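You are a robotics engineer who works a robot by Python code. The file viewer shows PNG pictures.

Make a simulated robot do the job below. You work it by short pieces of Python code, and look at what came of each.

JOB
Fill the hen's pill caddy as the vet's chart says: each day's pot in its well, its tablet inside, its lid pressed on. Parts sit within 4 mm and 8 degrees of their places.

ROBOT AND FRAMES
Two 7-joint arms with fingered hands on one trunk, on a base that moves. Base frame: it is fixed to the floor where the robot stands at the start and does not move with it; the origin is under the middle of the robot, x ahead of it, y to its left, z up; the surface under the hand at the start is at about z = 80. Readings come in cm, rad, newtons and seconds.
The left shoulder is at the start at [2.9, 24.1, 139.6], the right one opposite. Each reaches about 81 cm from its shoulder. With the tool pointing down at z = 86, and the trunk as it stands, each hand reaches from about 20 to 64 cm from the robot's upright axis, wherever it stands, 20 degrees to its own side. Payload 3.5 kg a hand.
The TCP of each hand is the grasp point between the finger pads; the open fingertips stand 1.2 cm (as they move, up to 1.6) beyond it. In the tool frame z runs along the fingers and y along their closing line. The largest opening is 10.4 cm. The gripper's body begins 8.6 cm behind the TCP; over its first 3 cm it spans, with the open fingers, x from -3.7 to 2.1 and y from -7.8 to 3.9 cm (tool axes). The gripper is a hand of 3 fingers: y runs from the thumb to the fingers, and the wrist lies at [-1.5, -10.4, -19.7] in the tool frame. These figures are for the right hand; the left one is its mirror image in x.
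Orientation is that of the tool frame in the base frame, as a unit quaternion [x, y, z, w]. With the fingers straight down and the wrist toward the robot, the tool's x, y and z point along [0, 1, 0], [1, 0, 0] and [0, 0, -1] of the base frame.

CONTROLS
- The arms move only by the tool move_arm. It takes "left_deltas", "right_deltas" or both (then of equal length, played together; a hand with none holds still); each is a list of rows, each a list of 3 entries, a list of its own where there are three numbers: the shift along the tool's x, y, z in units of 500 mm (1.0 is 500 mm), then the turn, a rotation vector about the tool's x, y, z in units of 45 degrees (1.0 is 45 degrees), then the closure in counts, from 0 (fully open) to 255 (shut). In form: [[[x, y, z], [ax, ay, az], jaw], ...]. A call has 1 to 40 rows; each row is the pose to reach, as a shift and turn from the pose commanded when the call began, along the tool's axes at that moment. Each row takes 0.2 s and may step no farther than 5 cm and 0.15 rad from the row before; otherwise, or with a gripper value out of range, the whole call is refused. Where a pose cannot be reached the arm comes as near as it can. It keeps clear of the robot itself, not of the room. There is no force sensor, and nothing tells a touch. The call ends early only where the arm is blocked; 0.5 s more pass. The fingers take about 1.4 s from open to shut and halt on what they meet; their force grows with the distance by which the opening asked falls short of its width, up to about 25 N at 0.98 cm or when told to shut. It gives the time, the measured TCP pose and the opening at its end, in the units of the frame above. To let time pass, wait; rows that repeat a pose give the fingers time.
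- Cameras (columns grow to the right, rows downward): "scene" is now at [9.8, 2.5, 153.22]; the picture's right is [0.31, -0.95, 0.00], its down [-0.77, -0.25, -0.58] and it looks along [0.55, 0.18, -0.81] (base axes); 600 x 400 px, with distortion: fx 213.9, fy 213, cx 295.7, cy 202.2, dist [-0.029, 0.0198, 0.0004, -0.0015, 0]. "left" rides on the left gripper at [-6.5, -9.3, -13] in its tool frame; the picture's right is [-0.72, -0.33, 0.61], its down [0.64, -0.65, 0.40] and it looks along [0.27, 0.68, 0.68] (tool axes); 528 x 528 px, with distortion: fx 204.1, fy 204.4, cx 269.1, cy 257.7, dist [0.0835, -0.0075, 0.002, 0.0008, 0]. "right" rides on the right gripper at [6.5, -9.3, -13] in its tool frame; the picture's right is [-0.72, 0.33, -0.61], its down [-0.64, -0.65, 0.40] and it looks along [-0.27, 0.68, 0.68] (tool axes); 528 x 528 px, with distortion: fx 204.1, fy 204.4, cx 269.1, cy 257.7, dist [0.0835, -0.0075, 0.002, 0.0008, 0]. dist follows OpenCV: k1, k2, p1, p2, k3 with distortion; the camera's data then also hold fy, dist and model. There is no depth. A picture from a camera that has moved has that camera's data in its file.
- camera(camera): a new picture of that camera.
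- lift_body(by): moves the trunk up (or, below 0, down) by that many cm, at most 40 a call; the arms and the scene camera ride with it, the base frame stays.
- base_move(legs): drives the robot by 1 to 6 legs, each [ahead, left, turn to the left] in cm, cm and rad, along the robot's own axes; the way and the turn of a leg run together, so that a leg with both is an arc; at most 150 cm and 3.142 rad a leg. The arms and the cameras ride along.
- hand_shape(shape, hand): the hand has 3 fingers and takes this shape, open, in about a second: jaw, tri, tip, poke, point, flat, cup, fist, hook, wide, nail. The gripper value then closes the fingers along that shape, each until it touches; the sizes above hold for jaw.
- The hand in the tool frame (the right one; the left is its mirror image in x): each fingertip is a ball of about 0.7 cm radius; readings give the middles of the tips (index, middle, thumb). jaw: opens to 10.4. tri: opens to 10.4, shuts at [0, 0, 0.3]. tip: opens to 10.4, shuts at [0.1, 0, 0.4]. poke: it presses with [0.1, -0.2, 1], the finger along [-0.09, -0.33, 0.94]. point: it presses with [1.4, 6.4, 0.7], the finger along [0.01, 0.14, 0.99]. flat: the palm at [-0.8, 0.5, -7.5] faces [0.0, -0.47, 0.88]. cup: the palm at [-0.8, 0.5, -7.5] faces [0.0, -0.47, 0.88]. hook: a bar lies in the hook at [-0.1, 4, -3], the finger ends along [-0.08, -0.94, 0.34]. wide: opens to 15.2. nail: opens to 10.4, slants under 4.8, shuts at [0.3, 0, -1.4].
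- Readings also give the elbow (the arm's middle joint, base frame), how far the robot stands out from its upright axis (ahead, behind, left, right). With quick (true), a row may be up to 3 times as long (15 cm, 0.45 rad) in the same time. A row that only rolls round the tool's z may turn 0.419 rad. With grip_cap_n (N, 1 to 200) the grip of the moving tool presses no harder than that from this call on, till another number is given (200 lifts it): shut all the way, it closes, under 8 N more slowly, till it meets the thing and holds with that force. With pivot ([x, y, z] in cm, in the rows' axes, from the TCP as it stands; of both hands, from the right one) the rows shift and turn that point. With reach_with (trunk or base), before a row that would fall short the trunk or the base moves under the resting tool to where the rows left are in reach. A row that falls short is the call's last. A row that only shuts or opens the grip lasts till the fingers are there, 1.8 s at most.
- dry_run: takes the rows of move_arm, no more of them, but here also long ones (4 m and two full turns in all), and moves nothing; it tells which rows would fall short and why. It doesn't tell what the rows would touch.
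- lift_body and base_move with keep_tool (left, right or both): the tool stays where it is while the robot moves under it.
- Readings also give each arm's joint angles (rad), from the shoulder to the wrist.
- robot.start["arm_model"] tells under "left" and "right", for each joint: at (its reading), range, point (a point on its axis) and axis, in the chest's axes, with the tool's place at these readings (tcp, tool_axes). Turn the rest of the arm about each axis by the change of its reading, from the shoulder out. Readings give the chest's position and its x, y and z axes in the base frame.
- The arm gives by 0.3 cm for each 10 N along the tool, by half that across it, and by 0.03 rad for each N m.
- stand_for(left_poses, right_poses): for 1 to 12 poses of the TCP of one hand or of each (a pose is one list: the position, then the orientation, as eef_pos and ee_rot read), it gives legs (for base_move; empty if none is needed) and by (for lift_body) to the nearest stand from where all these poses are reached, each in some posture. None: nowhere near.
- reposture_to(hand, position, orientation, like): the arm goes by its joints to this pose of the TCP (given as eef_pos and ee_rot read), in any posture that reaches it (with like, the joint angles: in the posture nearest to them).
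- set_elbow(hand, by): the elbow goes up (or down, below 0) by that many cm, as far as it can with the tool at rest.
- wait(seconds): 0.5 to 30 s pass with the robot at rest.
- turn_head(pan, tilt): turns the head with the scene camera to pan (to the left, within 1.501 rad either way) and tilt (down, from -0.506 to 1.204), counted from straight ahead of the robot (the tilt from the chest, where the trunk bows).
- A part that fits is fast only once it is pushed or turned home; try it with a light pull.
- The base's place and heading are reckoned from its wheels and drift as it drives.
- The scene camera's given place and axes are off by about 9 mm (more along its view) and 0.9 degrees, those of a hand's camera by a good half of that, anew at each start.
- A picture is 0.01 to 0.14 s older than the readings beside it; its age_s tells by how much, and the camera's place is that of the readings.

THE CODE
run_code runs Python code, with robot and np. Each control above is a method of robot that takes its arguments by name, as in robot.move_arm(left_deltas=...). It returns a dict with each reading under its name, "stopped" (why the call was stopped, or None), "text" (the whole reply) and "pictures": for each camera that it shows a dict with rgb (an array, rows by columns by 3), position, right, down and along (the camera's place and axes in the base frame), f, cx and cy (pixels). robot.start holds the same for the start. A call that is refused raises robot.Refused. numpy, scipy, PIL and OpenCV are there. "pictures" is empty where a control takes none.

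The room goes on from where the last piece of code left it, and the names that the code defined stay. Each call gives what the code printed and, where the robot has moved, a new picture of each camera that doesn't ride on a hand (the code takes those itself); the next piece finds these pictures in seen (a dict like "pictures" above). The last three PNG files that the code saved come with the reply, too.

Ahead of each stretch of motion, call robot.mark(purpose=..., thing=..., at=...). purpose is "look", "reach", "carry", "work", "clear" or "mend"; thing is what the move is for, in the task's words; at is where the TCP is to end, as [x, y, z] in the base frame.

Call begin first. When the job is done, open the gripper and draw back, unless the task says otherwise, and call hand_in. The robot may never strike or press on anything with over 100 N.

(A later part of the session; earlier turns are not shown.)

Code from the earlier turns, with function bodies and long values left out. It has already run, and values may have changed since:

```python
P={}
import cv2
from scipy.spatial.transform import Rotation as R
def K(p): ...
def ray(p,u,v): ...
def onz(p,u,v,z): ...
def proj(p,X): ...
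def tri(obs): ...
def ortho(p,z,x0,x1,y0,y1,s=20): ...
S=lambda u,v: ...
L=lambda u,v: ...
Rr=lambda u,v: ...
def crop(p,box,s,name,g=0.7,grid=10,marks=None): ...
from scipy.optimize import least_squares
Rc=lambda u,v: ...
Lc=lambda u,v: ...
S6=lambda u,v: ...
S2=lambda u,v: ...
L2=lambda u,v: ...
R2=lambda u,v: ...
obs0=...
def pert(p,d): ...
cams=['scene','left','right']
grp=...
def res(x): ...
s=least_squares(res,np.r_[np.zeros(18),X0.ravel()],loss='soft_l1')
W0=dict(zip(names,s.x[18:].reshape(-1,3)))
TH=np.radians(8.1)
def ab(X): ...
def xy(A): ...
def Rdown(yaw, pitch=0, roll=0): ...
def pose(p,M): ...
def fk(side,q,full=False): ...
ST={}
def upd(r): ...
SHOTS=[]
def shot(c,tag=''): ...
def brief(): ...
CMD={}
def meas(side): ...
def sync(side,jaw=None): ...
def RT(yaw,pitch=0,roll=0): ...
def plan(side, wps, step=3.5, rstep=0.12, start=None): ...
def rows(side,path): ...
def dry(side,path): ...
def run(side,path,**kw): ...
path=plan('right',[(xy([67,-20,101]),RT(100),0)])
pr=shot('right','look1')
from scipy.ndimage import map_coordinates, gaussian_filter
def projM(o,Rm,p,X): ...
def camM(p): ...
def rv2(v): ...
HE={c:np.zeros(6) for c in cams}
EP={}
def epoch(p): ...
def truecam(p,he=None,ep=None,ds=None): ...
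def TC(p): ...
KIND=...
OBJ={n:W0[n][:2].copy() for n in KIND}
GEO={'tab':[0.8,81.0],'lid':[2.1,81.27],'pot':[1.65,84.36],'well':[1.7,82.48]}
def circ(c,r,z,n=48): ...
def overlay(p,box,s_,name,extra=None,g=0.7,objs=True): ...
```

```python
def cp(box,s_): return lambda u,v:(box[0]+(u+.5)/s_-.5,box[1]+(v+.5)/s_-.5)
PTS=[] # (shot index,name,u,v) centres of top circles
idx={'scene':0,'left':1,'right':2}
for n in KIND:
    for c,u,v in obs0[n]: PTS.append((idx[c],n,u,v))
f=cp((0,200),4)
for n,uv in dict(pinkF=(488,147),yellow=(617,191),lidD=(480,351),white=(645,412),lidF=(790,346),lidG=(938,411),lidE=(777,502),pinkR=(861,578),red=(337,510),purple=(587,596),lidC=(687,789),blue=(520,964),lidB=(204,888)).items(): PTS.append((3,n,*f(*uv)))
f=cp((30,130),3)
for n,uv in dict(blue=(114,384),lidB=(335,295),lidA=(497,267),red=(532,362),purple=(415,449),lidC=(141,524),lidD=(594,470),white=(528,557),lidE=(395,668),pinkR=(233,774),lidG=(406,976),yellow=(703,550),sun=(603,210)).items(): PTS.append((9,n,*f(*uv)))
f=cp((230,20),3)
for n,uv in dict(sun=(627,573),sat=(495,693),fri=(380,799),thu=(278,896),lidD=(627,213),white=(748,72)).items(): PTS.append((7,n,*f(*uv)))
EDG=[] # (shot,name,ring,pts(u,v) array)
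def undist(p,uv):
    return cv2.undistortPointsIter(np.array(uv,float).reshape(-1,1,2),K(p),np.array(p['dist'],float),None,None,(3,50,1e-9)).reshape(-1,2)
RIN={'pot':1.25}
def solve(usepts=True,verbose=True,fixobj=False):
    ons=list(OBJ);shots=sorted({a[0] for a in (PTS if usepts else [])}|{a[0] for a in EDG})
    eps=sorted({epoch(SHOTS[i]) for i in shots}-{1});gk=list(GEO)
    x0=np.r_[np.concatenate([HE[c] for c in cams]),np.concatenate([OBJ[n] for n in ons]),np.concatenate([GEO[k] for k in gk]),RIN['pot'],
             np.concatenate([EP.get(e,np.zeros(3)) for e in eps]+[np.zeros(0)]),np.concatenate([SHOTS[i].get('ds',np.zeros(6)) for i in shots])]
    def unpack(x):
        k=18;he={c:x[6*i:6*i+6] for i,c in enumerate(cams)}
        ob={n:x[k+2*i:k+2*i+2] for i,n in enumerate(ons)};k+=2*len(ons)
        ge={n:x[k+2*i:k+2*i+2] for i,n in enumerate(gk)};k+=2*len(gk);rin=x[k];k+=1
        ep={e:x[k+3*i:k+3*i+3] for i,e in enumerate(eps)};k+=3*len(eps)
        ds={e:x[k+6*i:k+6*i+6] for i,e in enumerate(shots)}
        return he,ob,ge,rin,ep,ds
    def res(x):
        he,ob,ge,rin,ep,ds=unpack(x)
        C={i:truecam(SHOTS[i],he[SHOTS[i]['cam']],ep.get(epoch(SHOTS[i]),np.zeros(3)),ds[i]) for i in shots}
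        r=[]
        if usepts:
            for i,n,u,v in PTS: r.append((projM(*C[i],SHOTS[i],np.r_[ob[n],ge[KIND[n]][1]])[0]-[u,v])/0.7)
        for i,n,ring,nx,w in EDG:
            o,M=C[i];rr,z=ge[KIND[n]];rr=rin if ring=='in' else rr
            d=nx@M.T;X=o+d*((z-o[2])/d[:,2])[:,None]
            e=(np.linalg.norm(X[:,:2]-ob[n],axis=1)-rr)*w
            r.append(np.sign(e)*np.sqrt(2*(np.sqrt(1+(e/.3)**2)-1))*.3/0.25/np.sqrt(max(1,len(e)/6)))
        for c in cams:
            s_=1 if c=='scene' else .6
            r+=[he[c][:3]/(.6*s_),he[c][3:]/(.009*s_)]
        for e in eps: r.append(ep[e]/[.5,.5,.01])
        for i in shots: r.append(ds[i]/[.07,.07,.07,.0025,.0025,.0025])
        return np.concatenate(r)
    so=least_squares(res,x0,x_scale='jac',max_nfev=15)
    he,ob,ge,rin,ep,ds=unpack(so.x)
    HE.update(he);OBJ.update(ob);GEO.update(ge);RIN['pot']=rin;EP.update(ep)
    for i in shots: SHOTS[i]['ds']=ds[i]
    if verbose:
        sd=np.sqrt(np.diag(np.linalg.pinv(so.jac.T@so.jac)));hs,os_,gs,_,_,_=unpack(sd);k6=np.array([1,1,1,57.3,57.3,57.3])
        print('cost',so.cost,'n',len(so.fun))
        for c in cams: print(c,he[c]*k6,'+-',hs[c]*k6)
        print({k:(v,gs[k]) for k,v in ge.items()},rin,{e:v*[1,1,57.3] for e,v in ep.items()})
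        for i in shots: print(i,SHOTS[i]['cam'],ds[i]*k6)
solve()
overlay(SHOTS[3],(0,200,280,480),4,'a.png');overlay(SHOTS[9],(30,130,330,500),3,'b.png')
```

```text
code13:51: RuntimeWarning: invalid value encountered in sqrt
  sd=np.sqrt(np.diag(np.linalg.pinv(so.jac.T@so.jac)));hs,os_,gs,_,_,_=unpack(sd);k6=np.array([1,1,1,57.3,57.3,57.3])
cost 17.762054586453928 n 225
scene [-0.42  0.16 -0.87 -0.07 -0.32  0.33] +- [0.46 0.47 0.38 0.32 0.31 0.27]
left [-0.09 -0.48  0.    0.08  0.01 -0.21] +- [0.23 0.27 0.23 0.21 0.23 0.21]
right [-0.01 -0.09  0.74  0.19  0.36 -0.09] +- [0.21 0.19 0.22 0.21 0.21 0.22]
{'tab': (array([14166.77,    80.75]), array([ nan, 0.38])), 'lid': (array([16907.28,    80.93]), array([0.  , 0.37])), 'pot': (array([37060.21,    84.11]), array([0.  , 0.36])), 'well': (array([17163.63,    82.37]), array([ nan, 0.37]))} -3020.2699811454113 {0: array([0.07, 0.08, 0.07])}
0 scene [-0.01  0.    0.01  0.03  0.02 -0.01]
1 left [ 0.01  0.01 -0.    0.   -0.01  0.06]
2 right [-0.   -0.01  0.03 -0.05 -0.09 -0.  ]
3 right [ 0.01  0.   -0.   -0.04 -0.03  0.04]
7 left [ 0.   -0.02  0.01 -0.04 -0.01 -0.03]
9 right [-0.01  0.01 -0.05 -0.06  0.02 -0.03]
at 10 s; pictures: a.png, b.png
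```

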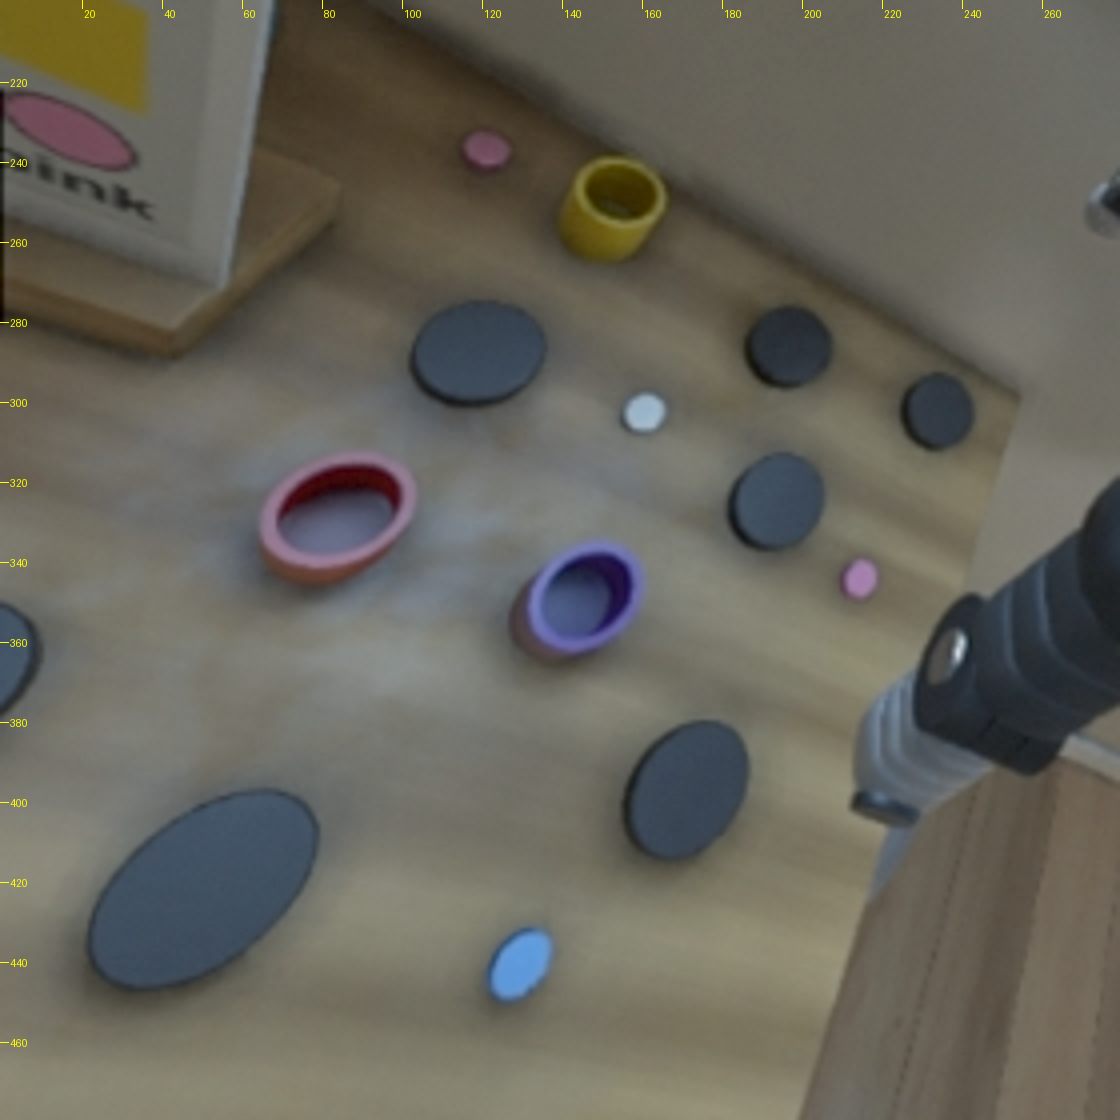

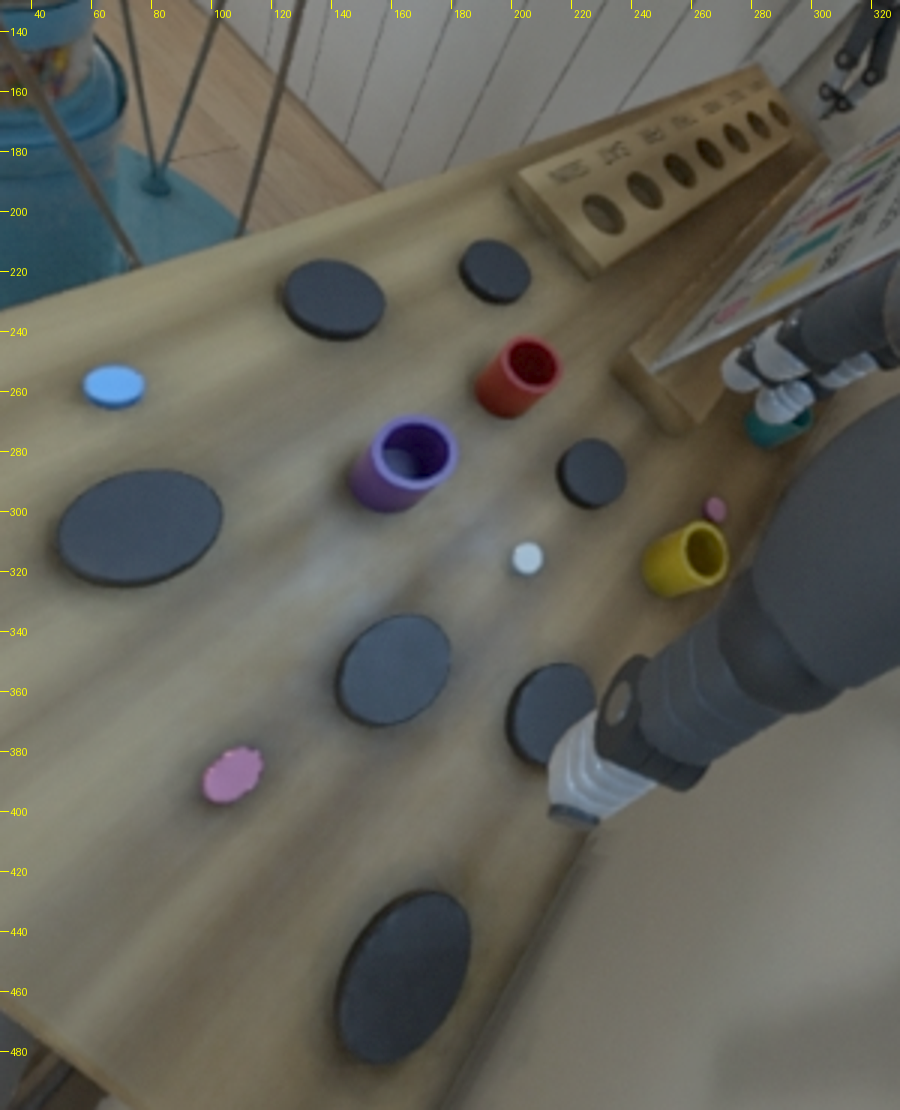

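```python
for k,rr in dict(tab=.8,lid=2.1,pot=1.65,well=1.7).items(): GEO[k]=np.array([rr,GEO[k][1]])
RIN['pot']=1.25
def edges(i,n,ring='out',win=1.6,N=36,c=None,rz=None,thr=5):
    p=SHOTS[i];o,M=truecam(p);rr,z=rz if rz is not None else GEO[KIND[n]]
    if ring=='in':rr=RIN['pot']
    c=OBJ[n] if c is None else c
    X=circ(c,rr,z,N);cc=(X-o)@M
    if cc[:,2].min()<2 or np.abs(cc[:,:2]/cc[:,2:]).max()>1.45: return None
    uv=projM(o,M,p,X);tg=np.roll(uv,-1,0)-np.roll(uv,1,0);nr=np.stack([tg[:,1],-tg[:,0]],1);nr/=np.linalg.norm(nr,axis=1)[:,None]
    uv2=projM(o,M,p,circ(c,rr+.05,z,N));sg=np.sum((uv2-uv)*nr,1);nr*=np.sign(sg)[:,None];w=np.abs(sg)/.05
    if 'g' not in p: p['g']=(p['rgb']/255.)**1.0*255
    ts=np.arange(-win-.5,win+.51,.1);Q=uv[:,None]+ts[None,:,None]*nr[:,None]
    pr=np.stack([map_coordinates(p['g'][...,k],[Q[...,1],Q[...,0]],order=3,mode='nearest') for k in range(3)],-1)
    g=np.linalg.norm(pr[:,10:]-pr[:,:-10],axis=-1);tt=ts[5:-5];k=g.argmax(1)
    H,W_=p['rgb'].shape[:2]
    ok=(k>0)&(k<len(tt)-1)&(g.max(1)>thr)&(uv[:,0]>4)&(uv[:,0]<W_-4)&(uv[:,1]>3)&(uv[:,1]<H-3)
    E=uv+tt[k][:,None]*nr
    if ok.sum()<8: return None
    nx=np.c_[undist(p,E[ok]),np.ones(ok.sum())]
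    return (i,n,ring,nx,w[ok]),E[ok],tt[k][ok],ok.mean()
def collect(i,skip=(),only=None,win=1.6,minfrac=.7):
    global EDG
    EDG=[e for e in EDG if e[0]!=i];got=[]
    for n in OBJ:
        if n in skip or (only is not None and n not in only): continue
        for ring in (['out','in'] if KIND[n]=='pot' else ['out']):
            e=edges(i,n,ring,win=win)
            if e is not None and e[3]>=minfrac and np.std(e[2])<.9: EDG.append(e[0]);got.append((n,ring[0],round(float(np.mean(e[2])),1),round(float(np.std(e[2])),1)))
    return got
SK={0:['lidE','lidF','lidG','yellow'],1:['pinkF','yellow','lidC','lidE'],2:[],3:[],4:['yellow','pinkF','tue'],5:[],6:[],7:['yellow','pinkF','wed','tue'],8:['mon','tue','wed'],9:['lidF'],10:['mon','tue','wed']}
for it in range(2):
    for i in SK:
        g=collect(i,SK[i])
        if it: print(i,g)
    solve(usepts=(it==0),verbose=bool(it))
for n in OBJ: print(n,ab(np.r_[OBJ[n],0])[:2])
overlay(SHOTS[3],(0,200,280,480),4,'a.png');overlay(SHOTS[9],(30,130,330,500),3,'b.png');overlay(SHOTS[7],(230,20,528,440),3,'c.png')
```

```text
0 [('white', 'o', -0.0, 0.1), ('pinkR', 'o', -0.1, 0.1), ('pinkF', 'o', -0.1, 0.5), ('blue', 'o', -0.1, 0.2), ('lidA', 'o', 0.4, 0.6), ('lidB', 'o', 0.3, 0.5), ('lidC', 'o', 0.5, 0.6), ('lidD', 'o', 0.4, 0.5), ('red', 'o', -0.2, 0.1), ('red', 'i', -0.1, 0.1), ('purple', 'o', -0.1, 0.2), ('purple', 'i', 0.0, 0.2), ('sun', 'o', 0.1, 0.2), ('sat', 'o', -0.1, 0.1), ('fri', 'o', -0.0, 0.2), ('thu', 'o', 0.0, 0.2), ('wed', 'o', -0.1, 0.2), ('tue', 'o', 0.1, 0.3), ('mon', 'o', -0.0, 0.1)]
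1 [('white', 'o', 0.1, 0.2), ('pinkR', 'o', 0.0, 0.2), ('lidA', 'o', -0.3, 0.4), ('lidB', 'o', -0.2, 0.4), ('lidD', 'o', -0.1, 0.4), ('lidF', 'o', -0.0, 0.3), ('lidG', 'o', 0.0, 0.4), ('red', 'o', -0.2, 0.4), ('red', 'i', -0.0, 0.2), ('purple', 'o', -0.2, 0.5), ('purple', 'i', -0.0, 0.3), ('sun', 'o', 0.0, 0.1), ('sat', 'o', -0.0, 0.1), ('fri', 'o', -0.0, 0.2), ('thu', 'o', -0.0, 0.2), ('wed', 'o', -0.0, 0.1), ('tue', 'o', -0.1, 0.1), ('mon', 'o', -0.1, 0.1)]
2 [('white', 'o', 0.1, 0.1), ('pinkR', 'o', -0.1, 0.2), ('pinkF', 'o', 0.1, 0.2), ('blue', 'o', -0.1, 0.2), ('lidA', 'o', -0.2, 0.5), ('lidB', 'o', 0.0, 0.5), ('lidC', 'o', 0.2, 0.5), ('lidD', 'o', 0.1, 0.4), ('lidE', 'o', 0.2, 0.4), ('lidF', 'o', 0.2, 0.3), ('lidG', 'o', 0.1, 0.5), ('red', 'o', -0.3, 0.1), ('red', 'i', -0.0, 0.1), ('purple', 'o', -0.3, 0.1), ('purple', 'i', -0.0, 0.1), ('yellow', 'o', -0.3, 0.2), ('yellow', 'i', -0.0, 0.2), ('sun', 'o', 0.2, 0.1)]
3 [('white', 'o', 0.0, 0.2), ('pinkR', 'o', 0.0, 0.2), ('pinkF', 'o', 0.1, 0.2), ('blue', 'o', 0.0, 0.2), ('lidB', 'o', -0.2, 0.5), ('lidC', 'o', 0.5, 0.5), ('lidD', 'o', 0.5, 0.4), ('lidE', 'o', 0.5, 0.4), ('lidF', 'o', 0.4, 0.4), ('lidG', 'o', 0.2, 0.5), ('red', 'o', -0.1, 0.6), ('red', 'i', 0.3, 0.6), ('purple', 'o', -0.2, 0.3), ('purple', 'i', 0.2, 0.3), ('yellow', 'o', -0.1, 0.5), ('yellow', 'i', 0.2, 0.2)]
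4 [('white', 'o', 0.1, 0.2), ('lidD', 'o', -0.1, 0.6), ('lidF', 'o', -0.1, 0.5), ('lidG', 'o', -0.1, 0.5), ('red', 'o', -0.3, 0.6), ('red', 'i', 0.2, 0.6), ('sun', 'o', 0.1, 0.4), ('sat', 'o', 0.1, 0.3), ('fri', 'o', -0.0, 0.4), ('thu', 'o', 0.0, 0.3), ('wed', 'o', 0.1, 0.2), ('mon', 'o', 0.1, 0.3)]
5 [('white', 'o', -0.0, 0.2), ('pinkR', 'o', -0.2, 0.2), ('pinkF', 'o', 0.0, 0.1), ('blue', 'o', -0.2, 0.2), ('lidA', 'o', 0.3, 0.4), ('lidB', 'o', 0.3, 0.4), ('lidC', 'o', 0.4, 0.4), ('lidD', 'o', 0.5, 0.4), ('lidE', 'o', 0.5, 0.5), ('lidF', 'o', 0.4, 0.4), ('lidG', 'o', 0.2, 0.7), ('red', 'o', 0.1, 0.5), ('red', 'i', 0.3, 0.6), ('purple', 'o', -0.2, 0.2), ('purple', 'i', -0.0, 0.2), ('yellow', 'o', -0.2, 0.4), ('yellow', 'i', -0.0, 0.4), ('sun', 'o', 0.1, 0.1), ('sat', 'o', 0.0, 0.1), ('fri', 'o', 0.1, 0.1), ('thu', 'o', 0.0, 0.1), ('wed', 'o', 0.0, 0.1), ('tue', 'o', 0.0, 0.1), ('mon', 'o', 0.0, 0.1)]
6 [('white', 'o', 0.1, 0.3), ('pinkR', 'o', -0.1, 0.2), ('pinkF', 'o', -0.0, 0.3), ('blue', 'o', 0.0, 0.7), ('lidB', 'o', -0.3, 0.7), ('lidC', 'o', 0.1, 0.6), ('lidD', 'o', 0.3, 0.5), ('lidE', 'o', 0.2, 0.5), ('lidF', 'o', 0.3, 0.5), ('lidG', 'o', 0.1, 0.4), ('red', 'o', -0.1, 0.4), ('red', 'i', 0.4, 0.4), ('purple', 'o', -0.2, 0.4), ('purple', 'i', 0.3, 0.4), ('yellow', 'o', -0.2, 0.2), ('yellow', 'i', 0.2, 0.2)]
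7 [('white', 'o', 0.2, 0.2), ('lidD', 'o', -0.2, 0.6), ('lidF', 'o', -0.1, 0.6), ('sun', 'o', 0.1, 0.5), ('sat', 'o', 0.1, 0.4), ('fri', 'o', 0.0, 0.4), ('thu', 'o', 0.0, 0.2), ('mon', 'o', -0.0, 0.7)]
8 [('white', 'o', -0.0, 0.2), ('pinkR', 'o', -0.3, 0.2), ('pinkF', 'o', -0.1, 0.1), ('blue', 'o', -0.1, 0.1), ('lidA', 'o', 0.4, 0.5), ('lidB', 'o', 0.4, 0.5), ('lidC', 'o', 0.4, 0.6), ('lidD', 'o', 0.4, 0.5), ('lidE', 'o', 0.3, 0.4), ('lidF', 'o', 0.3, 0.4), ('lidG', 'o', 0.2, 0.4), ('red', 'o', -0.2, 0.3), ('red', 'i', 0.0, 0.3), ('purple', 'o', -0.1, 0.1), ('purple', 'i', 0.1, 0.1), ('yellow', 'o', -0.2, 0.3), ('yellow', 'i', 0.0, 0.3), ('sun', 'o', 0.1, 0.1), ('sat', 'o', 0.1, 0.1), ('fri', 'o', 0.1, 0.1), ('thu', 'o', 0.1, 0.2)]
9 [('white', 'o', 0.0, 0.2), ('pinkR', 'o', -0.0, 0.3), ('pinkF', 'o', 0.1, 0.2), ('blue', 'o', 0.1, 0.2), ('lidA', 'o', -0.0, 0.4), ('lidB', 'o', -0.1, 0.4), ('lidC', 'o', 0.2, 0.7), ('lidD', 'o', 0.1, 0.4), ('lidE', 'o', -0.2, 0.8), ('lidG', 'o', -0.3, 0.4), ('red', 'o', -0.3, 0.2), ('red', 'i', 0.1, 0.2), ('purple', 'o', -0.3, 0.2), ('purple', 'i', 0.2, 0.2), ('yellow', 'o', 0.1, 0.7), ('yellow', 'i', 0.1, 0.2), ('sun', 'o', -0.1, 0.1), ('sat', 'o', -0.1, 0.1), ('fri', 'o', -0.1, 0.1), ('thu', 'o', -0.1, 0.1), ('wed', 'o', -0.1, 0.1), ('tue', 'o', -0.1, 0.1), ('mon', 'o', -0.2, 0.1)]
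10 [('white', 'o', 0.0, 0.1), ('pinkR', 'o', -0.1, 0.2), ('pinkF', 'o', -0.1, 0.1), ('blue', 'o', -0.2, 0.1), ('lidA', 'o', 0.5, 0.5), ('lidB', 'o', 0.3, 0.5), ('lidC', 'o', 0.3, 0.6), ('lidD', 'o', 0.4, 0.5), ('lidE', 'o', 0.3, 0.5), ('lidF', 'o', 0.3, 0.5), ('lidG', 'o', 0.2, 0.5), ('red', 'o', -0.2, 0.1), ('red', 'i', -0.0, 0.1), ('purple', 'o', -0.1, 0.2), ('purple', 'i', 0.1, 0.2), ('yellow', 'o', -0.2, 0.2), ('yellow', 'i', 0.0, 0.2), ('sun', 'o', 0.1, 0.1), ('sat', 'o', 0.1, 0.1), ('fri', 'o', 0.1, 0.1), ('thu', 'o', 0.1, 0.1)]
cost 613.1064163505719 n 6881
scene [-0.28  0.14 -0.6   0.01 -0.37  0.3 ] +- [0.17 0.19 0.24 0.12 0.15 0.17]
left [-0.08 -0.92 -0.06 -0.2   0.17 -0.05] +- [0.19 0.18 0.2  0.14 0.13 0.15]
right [-0.07 -0.07  0.91  0.26  0.38 -0.09] +- [0.16 0.12 0.17 0.14 0.11 0.15]
{'tab': (array([ 0.76, 81.02]), array([0.  , 0.27])), 'lid': (array([ 2.18, 81.23]), array([0.01, 0.27])), 'pot': (array([ 1.42, 84.27]), array([0.01, 0.27])), 'well': (array([ 1.83, 82.54]), array([0.01, 0.27]))} 1.4174611308458718 {0: array([0.3 , 0.04, 0.05])}
0 scene [ 0.02  0.   -0.05  0.03  0.06 -0.02]
1 left [ 0.04  0.   -0.03  0.07 -0.04  0.06]
2 right [-0.05 -0.    0.   -0.04 -0.06  0.06]
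3 right [-0.02  0.04 -0.01  0.02  0.02  0.05]
4 left [-0.   -0.01 -0.04 -0.1   0.08 -0.01]
5 scene [ 0.03 -0.01 -0.06  0.01  0.02  0.05]
6 right [ 0.06 -0.04  0.01 -0.09 -0.04  0.01]
7 left [-0.01 -0.01  0.09  0.01  0.01 -0.03]
8 scene [-0.05 -0.01  0.07 -0.   -0.03 -0.02]
9 right [-0.01  0.03 -0.03 -0.01  0.06 -0.1 ]
10 scene [-0.01  0.01  0.05  0.   -0.05 -0.01]
white [ 67.28 -14.55]
pinkR [ 64.7  -27.28]
pinkF [74.81 -2.73]
blue [ 50.2 -21.1]
lidA [53.19 -2.84]
lidB [ 50.64 -11.94]
lidC [ 55.52 -23.78]
lidD [66.73 -7.93]
lidE [ 66.3  -21.84]
lidF [ 73.42 -18.79]
lidG [ 74.45 -28.01]
red [59.52 -8.16]
purple [ 59.59 -16.2 ]
yellow [74.42 -8.25]
sun [53.79  7.01]
sat [53.76 12.93]
fri [53.75 18.85]
thu [53.72 24.77]
wed [53.7 30.7]
tue [53.67 36.62]
mon [53.64 42.53]
at 10 s; pictures: a.png, b.png, c.png
```

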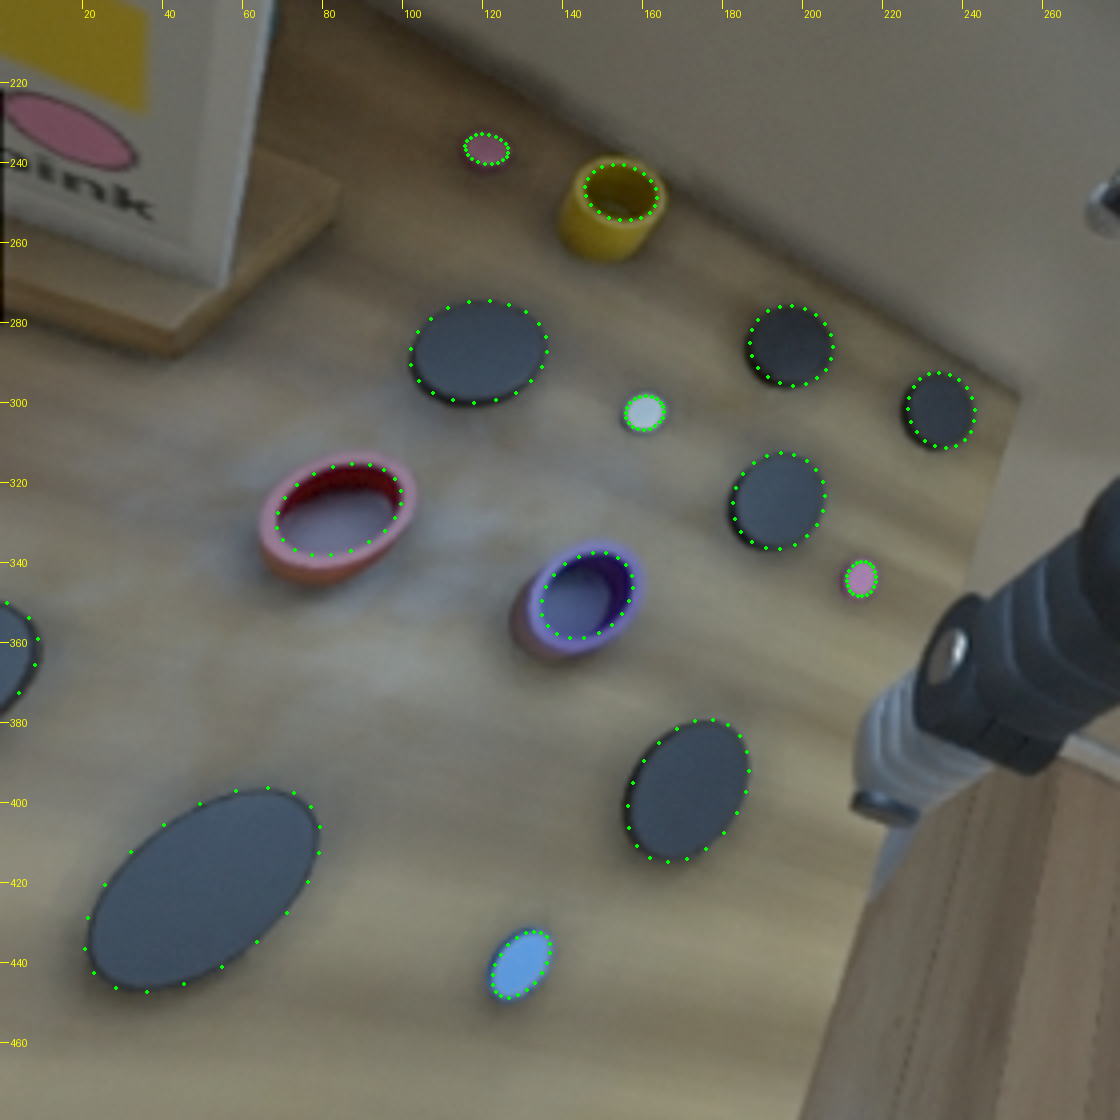

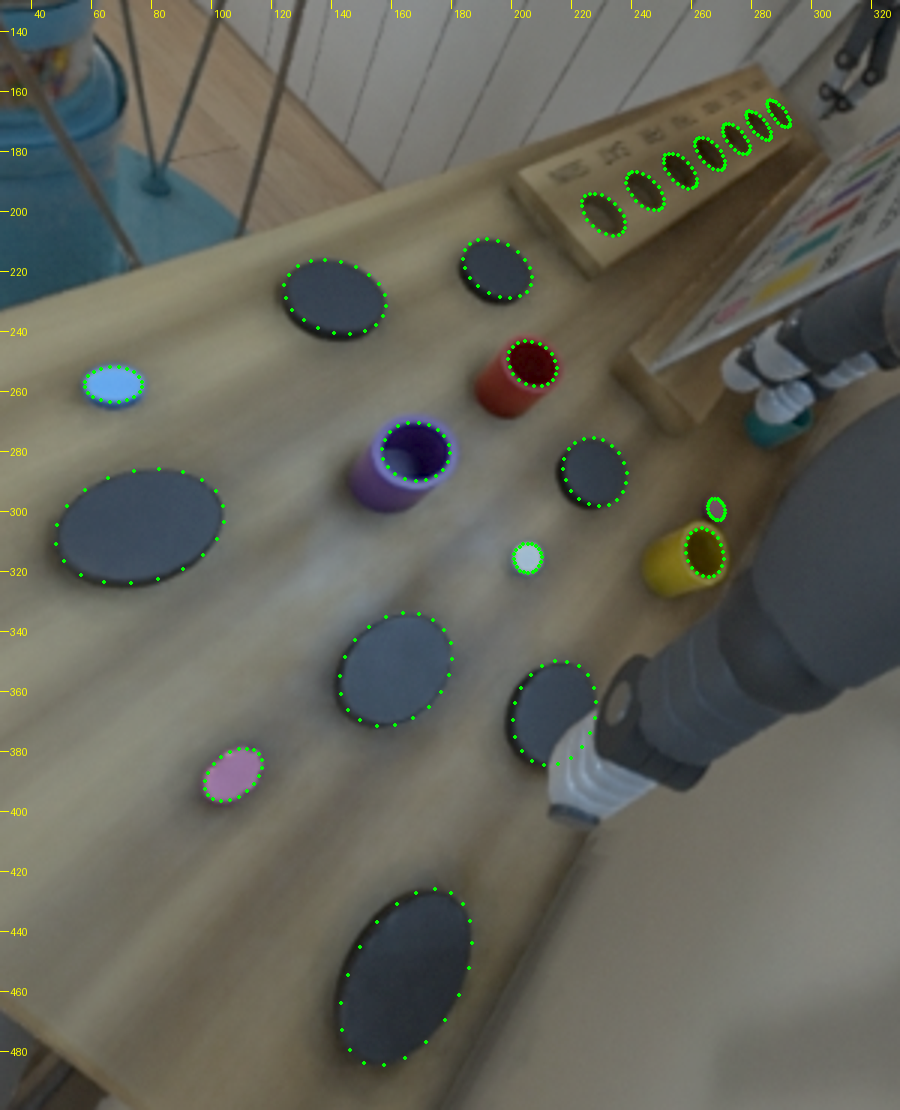

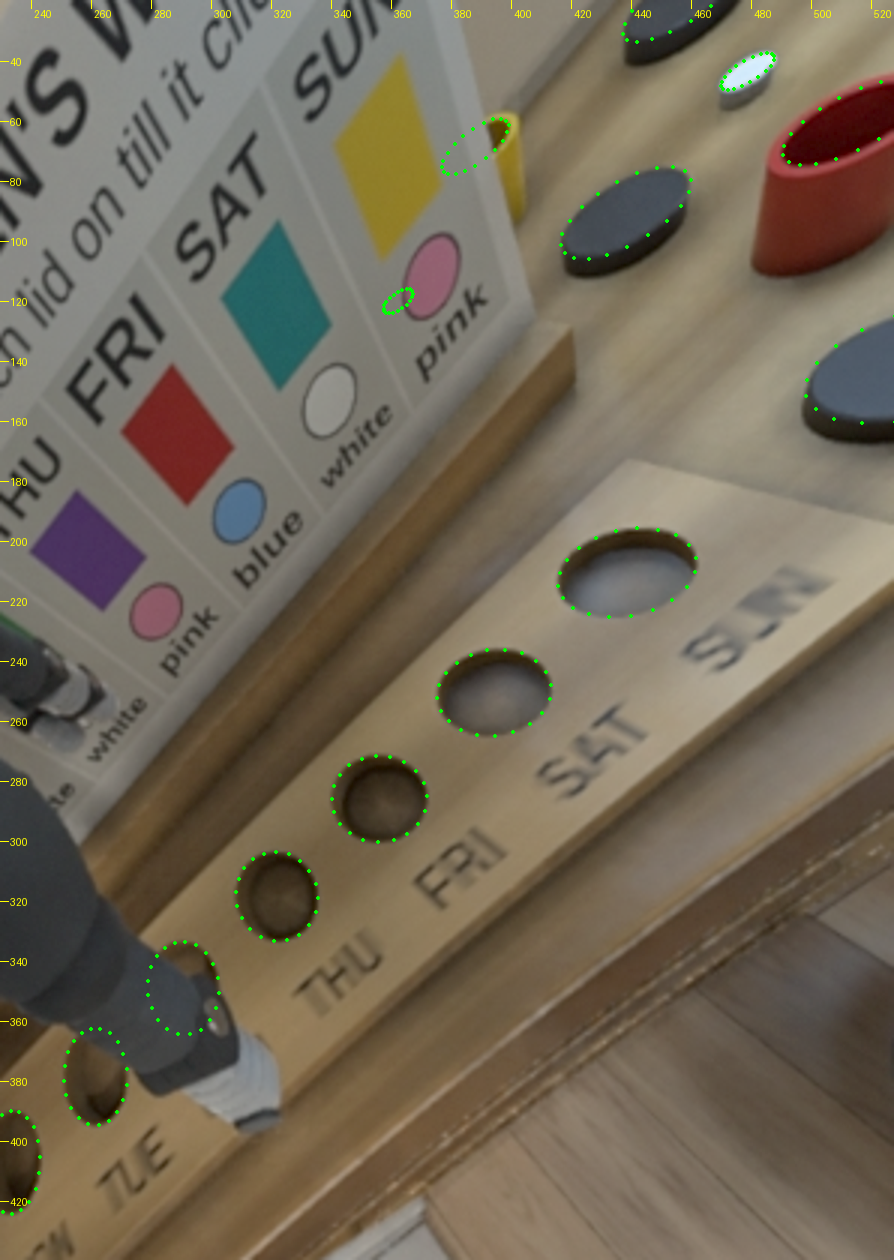

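```python
def collect(i,skip=(),only=None,win=1.3,minfrac=.75):
    global EDG
    EDG=[e for e in EDG if e[0]!=i];got=[]
    for n in OBJ:
        if n in skip or (only is not None and n not in only) or KIND[n]=='lid': continue
        e=edges(i,n,'in' if KIND[n]=='pot' else 'out',win=win)
        if e is not None and e[3]>=minfrac and np.std(e[2])<.7: EDG.append(e[0]);got.append((n,round(float(np.mean(e[2])),1),round(float(np.std(e[2])),1)))
    return got
import inspect
def solve(verbose=True,extra=None):
    ons=sorted({a[1] for a in EDG});shots=sorted({a[0] for a in EDG})
    eps=sorted({epoch(SHOTS[i]) for i in shots}-{REF});gk=['tab','pot','well']
    GEO['pot'][0]=RIN['pot']
    x0=np.r_[np.concatenate([HE[c] for c in cams]),np.concatenate([OBJ[n] for n in ons]),np.concatenate([GEO[k] for k in gk]),
             np.concatenate([EP.get(e,np.zeros(3)) for e in eps]+[np.zeros(0)]),np.concatenate([SHOTS[i].get('ds',np.zeros(6)) for i in shots])]
    def unpack(x):
        k=18;he={c:x[6*i:6*i+6] for i,c in enumerate(cams)}
        ob={n:x[k+2*i:k+2*i+2] for i,n in enumerate(ons)};k+=2*len(ons)
        ge={n:x[k+2*i:k+2*i+2] for i,n in enumerate(gk)};k+=2*len(gk)
        ep={e:x[k+3*i:k+3*i+3] for i,e in enumerate(eps)};k+=3*len(eps)
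        ds={e:x[k+6*i:k+6*i+6] for i,e in enumerate(shots)}
        return he,ob,ge,ep,ds
    by={i:[e for e in EDG if e[0]==i] for i in shots}
    NX={i:np.concatenate([e[3] for e in by[i]]) for i in shots};WW={i:np.concatenate([e[4] for e in by[i]]) for i in shots}
    ID={i:np.concatenate([[ons.index(e[1])]*len(e[4]) for e in by[i]]) for i in shots};SC={i:np.concatenate([[1/np.sqrt(len(e[4])/5)]*len(e[4]) for e in by[i]]) for i in shots}
    def res(x):
        he,ob,ge,ep,ds=unpack(x);r=[]
        T=np.array([np.r_[ob[n],ge[KIND[n]]] for n in ons])
        for i in shots:
            o,M=truecam(SHOTS[i],he[SHOTS[i]['cam']],ep.get(epoch(SHOTS[i]),np.zeros(3)),ds[i]);t=T[ID[i]]
            d=NX[i]@M.T;X=o+d*((t[:,3]-o[2])/d[:,2])[:,None]
            e=(np.linalg.norm(X[:,:2]-t[:,:2],axis=1)-t[:,2])*WW[i]
            r.append(np.sign(e)*np.sqrt(2*(np.sqrt(1+(e/.3)**2)-1))*.3/0.22*SC[i])
        for c in cams:
            s_=1 if c=='scene' else .6
            r+=[he[c][:3]/(.6*s_),he[c][3:]/(.009*s_)]
        for e in eps: r.append(ep[e]/[.5,.5,.01])
        for i in shots: r.append(ds[i]/[.06,.06,.06,.002,.002,.002])
        if extra: r.append(extra(he,ob,ge))
        return np.concatenate(r)
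    so=least_squares(res,x0,x_scale='jac',max_nfev=12)
    he,ob,ge,ep,ds=unpack(so.x)
    HE.update(he);OBJ.update(ob);GEO.update(ge);RIN['pot']=ge['pot'][0];EP.update(ep)
    for i in shots: SHOTS[i]['ds']=ds[i]
    if verbose:
        sd=np.sqrt(np.diag(np.linalg.pinv(so.jac.T@so.jac)));hs,os_,gs,_,_=unpack(sd);k6=np.array([1,1,1,57.3,57.3,57.3])
        print('cost',so.cost,'n',len(so.fun))
        for c in cams: print(c,he[c]*k6,'+-',hs[c]*k6)
        print({k:(v,gs[k][1].round(2)) for k,v in ge.items()},{e:v*[1,1,57.3] for e,v in ep.items()})
        print('ds rms',np.sqrt(np.mean(np.array(list(ds.values()))**2,0))*k6)
REF=1
for it in range(2):
    for i in SK: collect(i,SK[i])
    solve(verbose=bool(it))
for n in OBJ:
    if KIND[n]!='lid': print(n,ab(np.r_[OBJ[n],0])[:2],end='; ')
def toolpts(p,T):
    side=p['cam'] if p['cam']!='scene' else None
    st=p['st'];return np.array(st[side+'_eef_pos'])+np.array(T)@R.from_quat(st[side+'_ee_rot']).as_matrix().T
def ballmarks(p,side=None,r_=.7):
    o,M=truecam(p,ds=np.zeros(6),ep=np.zeros(3));out=[];side=side or p['cam'];st=p['st']
    for c in np.array(st[side+'_eef_pos'])+np.array(st[side+'_fingertips'])@R.from_quat(st[side+'_ee_rot']).as_matrix().T:
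        d=(c-o)/np.linalg.norm(c-o);u=np.cross(d,[0,0.3,1]);u/=np.linalg.norm(u);v=np.cross(d,u);t=np.arange(16)*np.pi/8
        out+=list(projM(o,M,p,c+r_*(np.cos(t)[:,None]*u+np.sin(t)[:,None]*v)))
    return out
crop(SHOTS[6],(190,220,350,420),6,'a.png',marks=ballmarks(SHOTS[6]))
crop(SHOTS[4],(200,220,360,420),6,'b.png',marks=ballmarks(SHOTS[4]))
```

```text
cost 153.7490364391505 n 4037
scene [-0.49  0.24 -0.93  0.   -0.31  0.34] +- [0.19 0.2  0.24 0.12 0.15 0.16]
left [-0.12 -0.59 -0.14 -0.11  0.08 -0.07] +- [0.19 0.18 0.2  0.15 0.14 0.15]
right [-0.11 -0.02  0.83  0.26  0.4  -0.07] +- [0.16 0.12 0.17 0.13 0.12 0.15]
{'tab': (array([ 0.77, 80.73]), np.float64(0.27)), 'pot': (array([ 1.43, 84.  ]), np.float64(0.26)), 'well': (array([ 1.84, 82.27]), np.float64(0.27))} {0: array([0.2 , 0.08, 0.06])}
ds rms [0.02 0.01 0.02 0.05 0.04 0.04]
white [ 67.32 -14.55]; pinkR [ 64.72 -27.38]; pinkF [74.91 -2.64]; blue [ 50.1  -21.14]; red [59.5  -8.11]; purple [ 59.56 -16.2 ]; yellow [74.52 -8.2 ]; sun [53.72  7.19]; sat [53.7  13.15]; fri [53.68 19.12]; thu [53.66 25.08]; wed [53.64 31.04]; tue [53.6  37.01]; mon [53.58 42.96];
at 10 s; pictures: a.png, b.png
```

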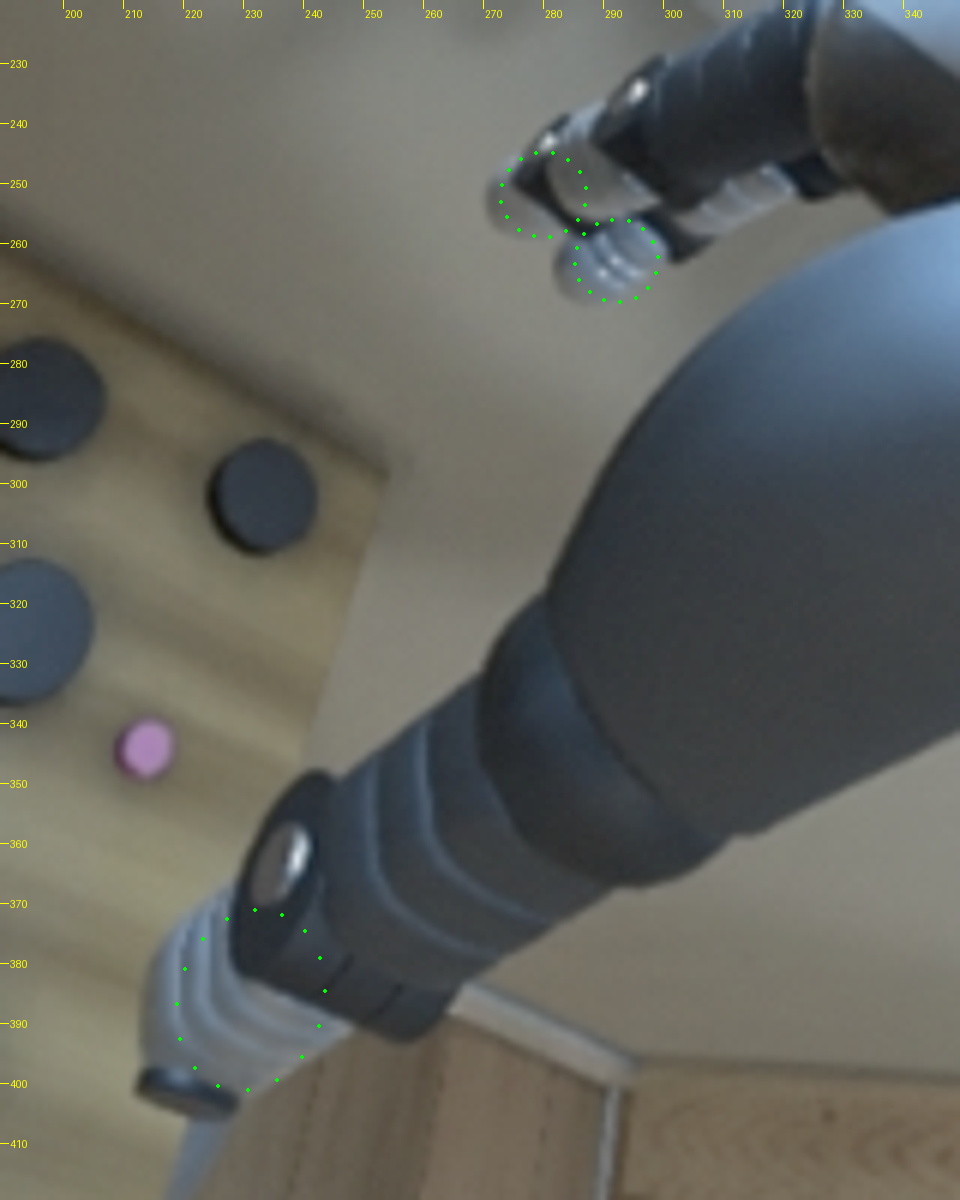

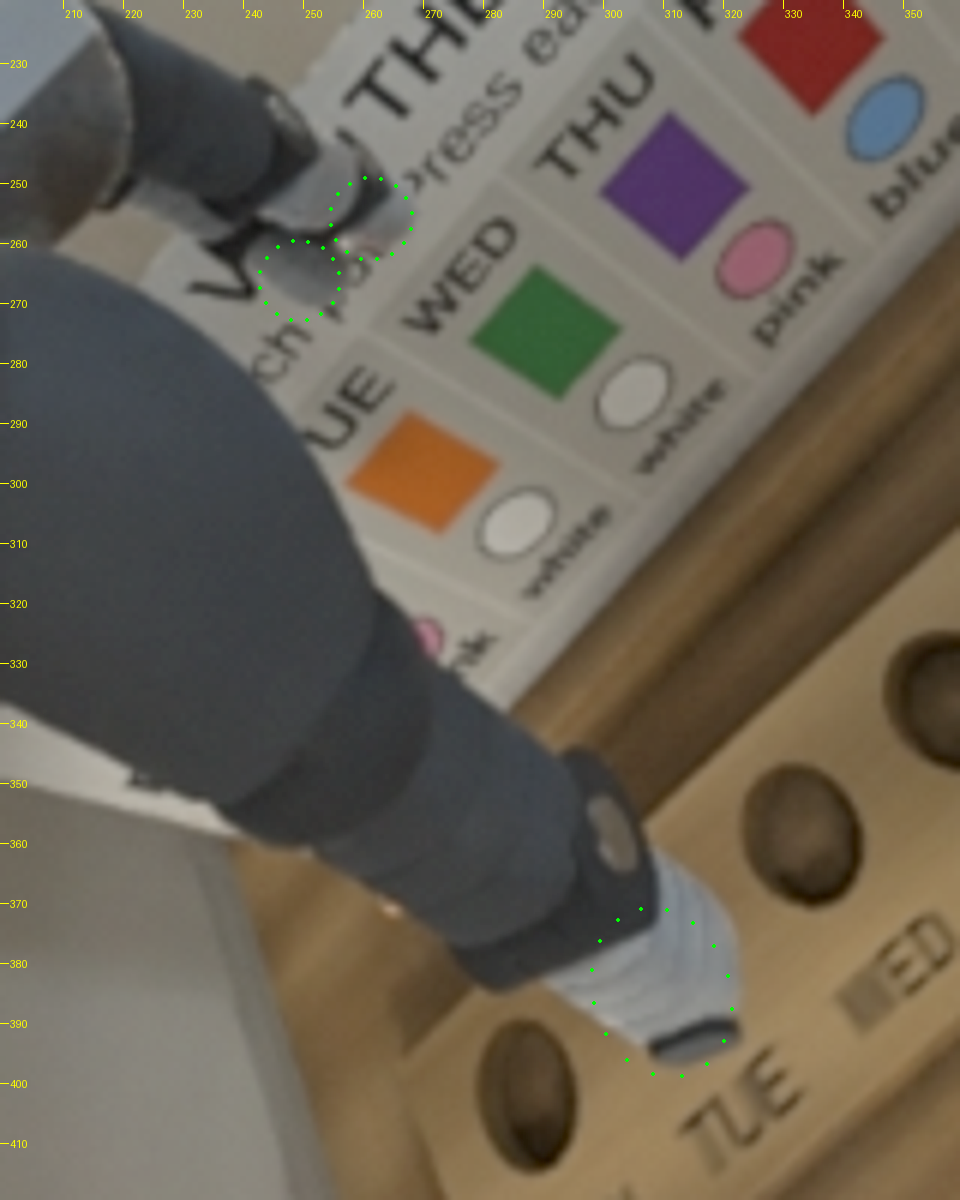

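```python
crop(SHOTS[10],(340,30,560,200),6,'a.png',grid=20)
crop(SHOTS[9],(220,0,480,300),4,'b.png',grid=20)
crop(SHOTS[8],(340,0,600,220),5,'c.png',grid=20)
```

```text
at 10 s; pictures: a.png, b.png, c.png
```

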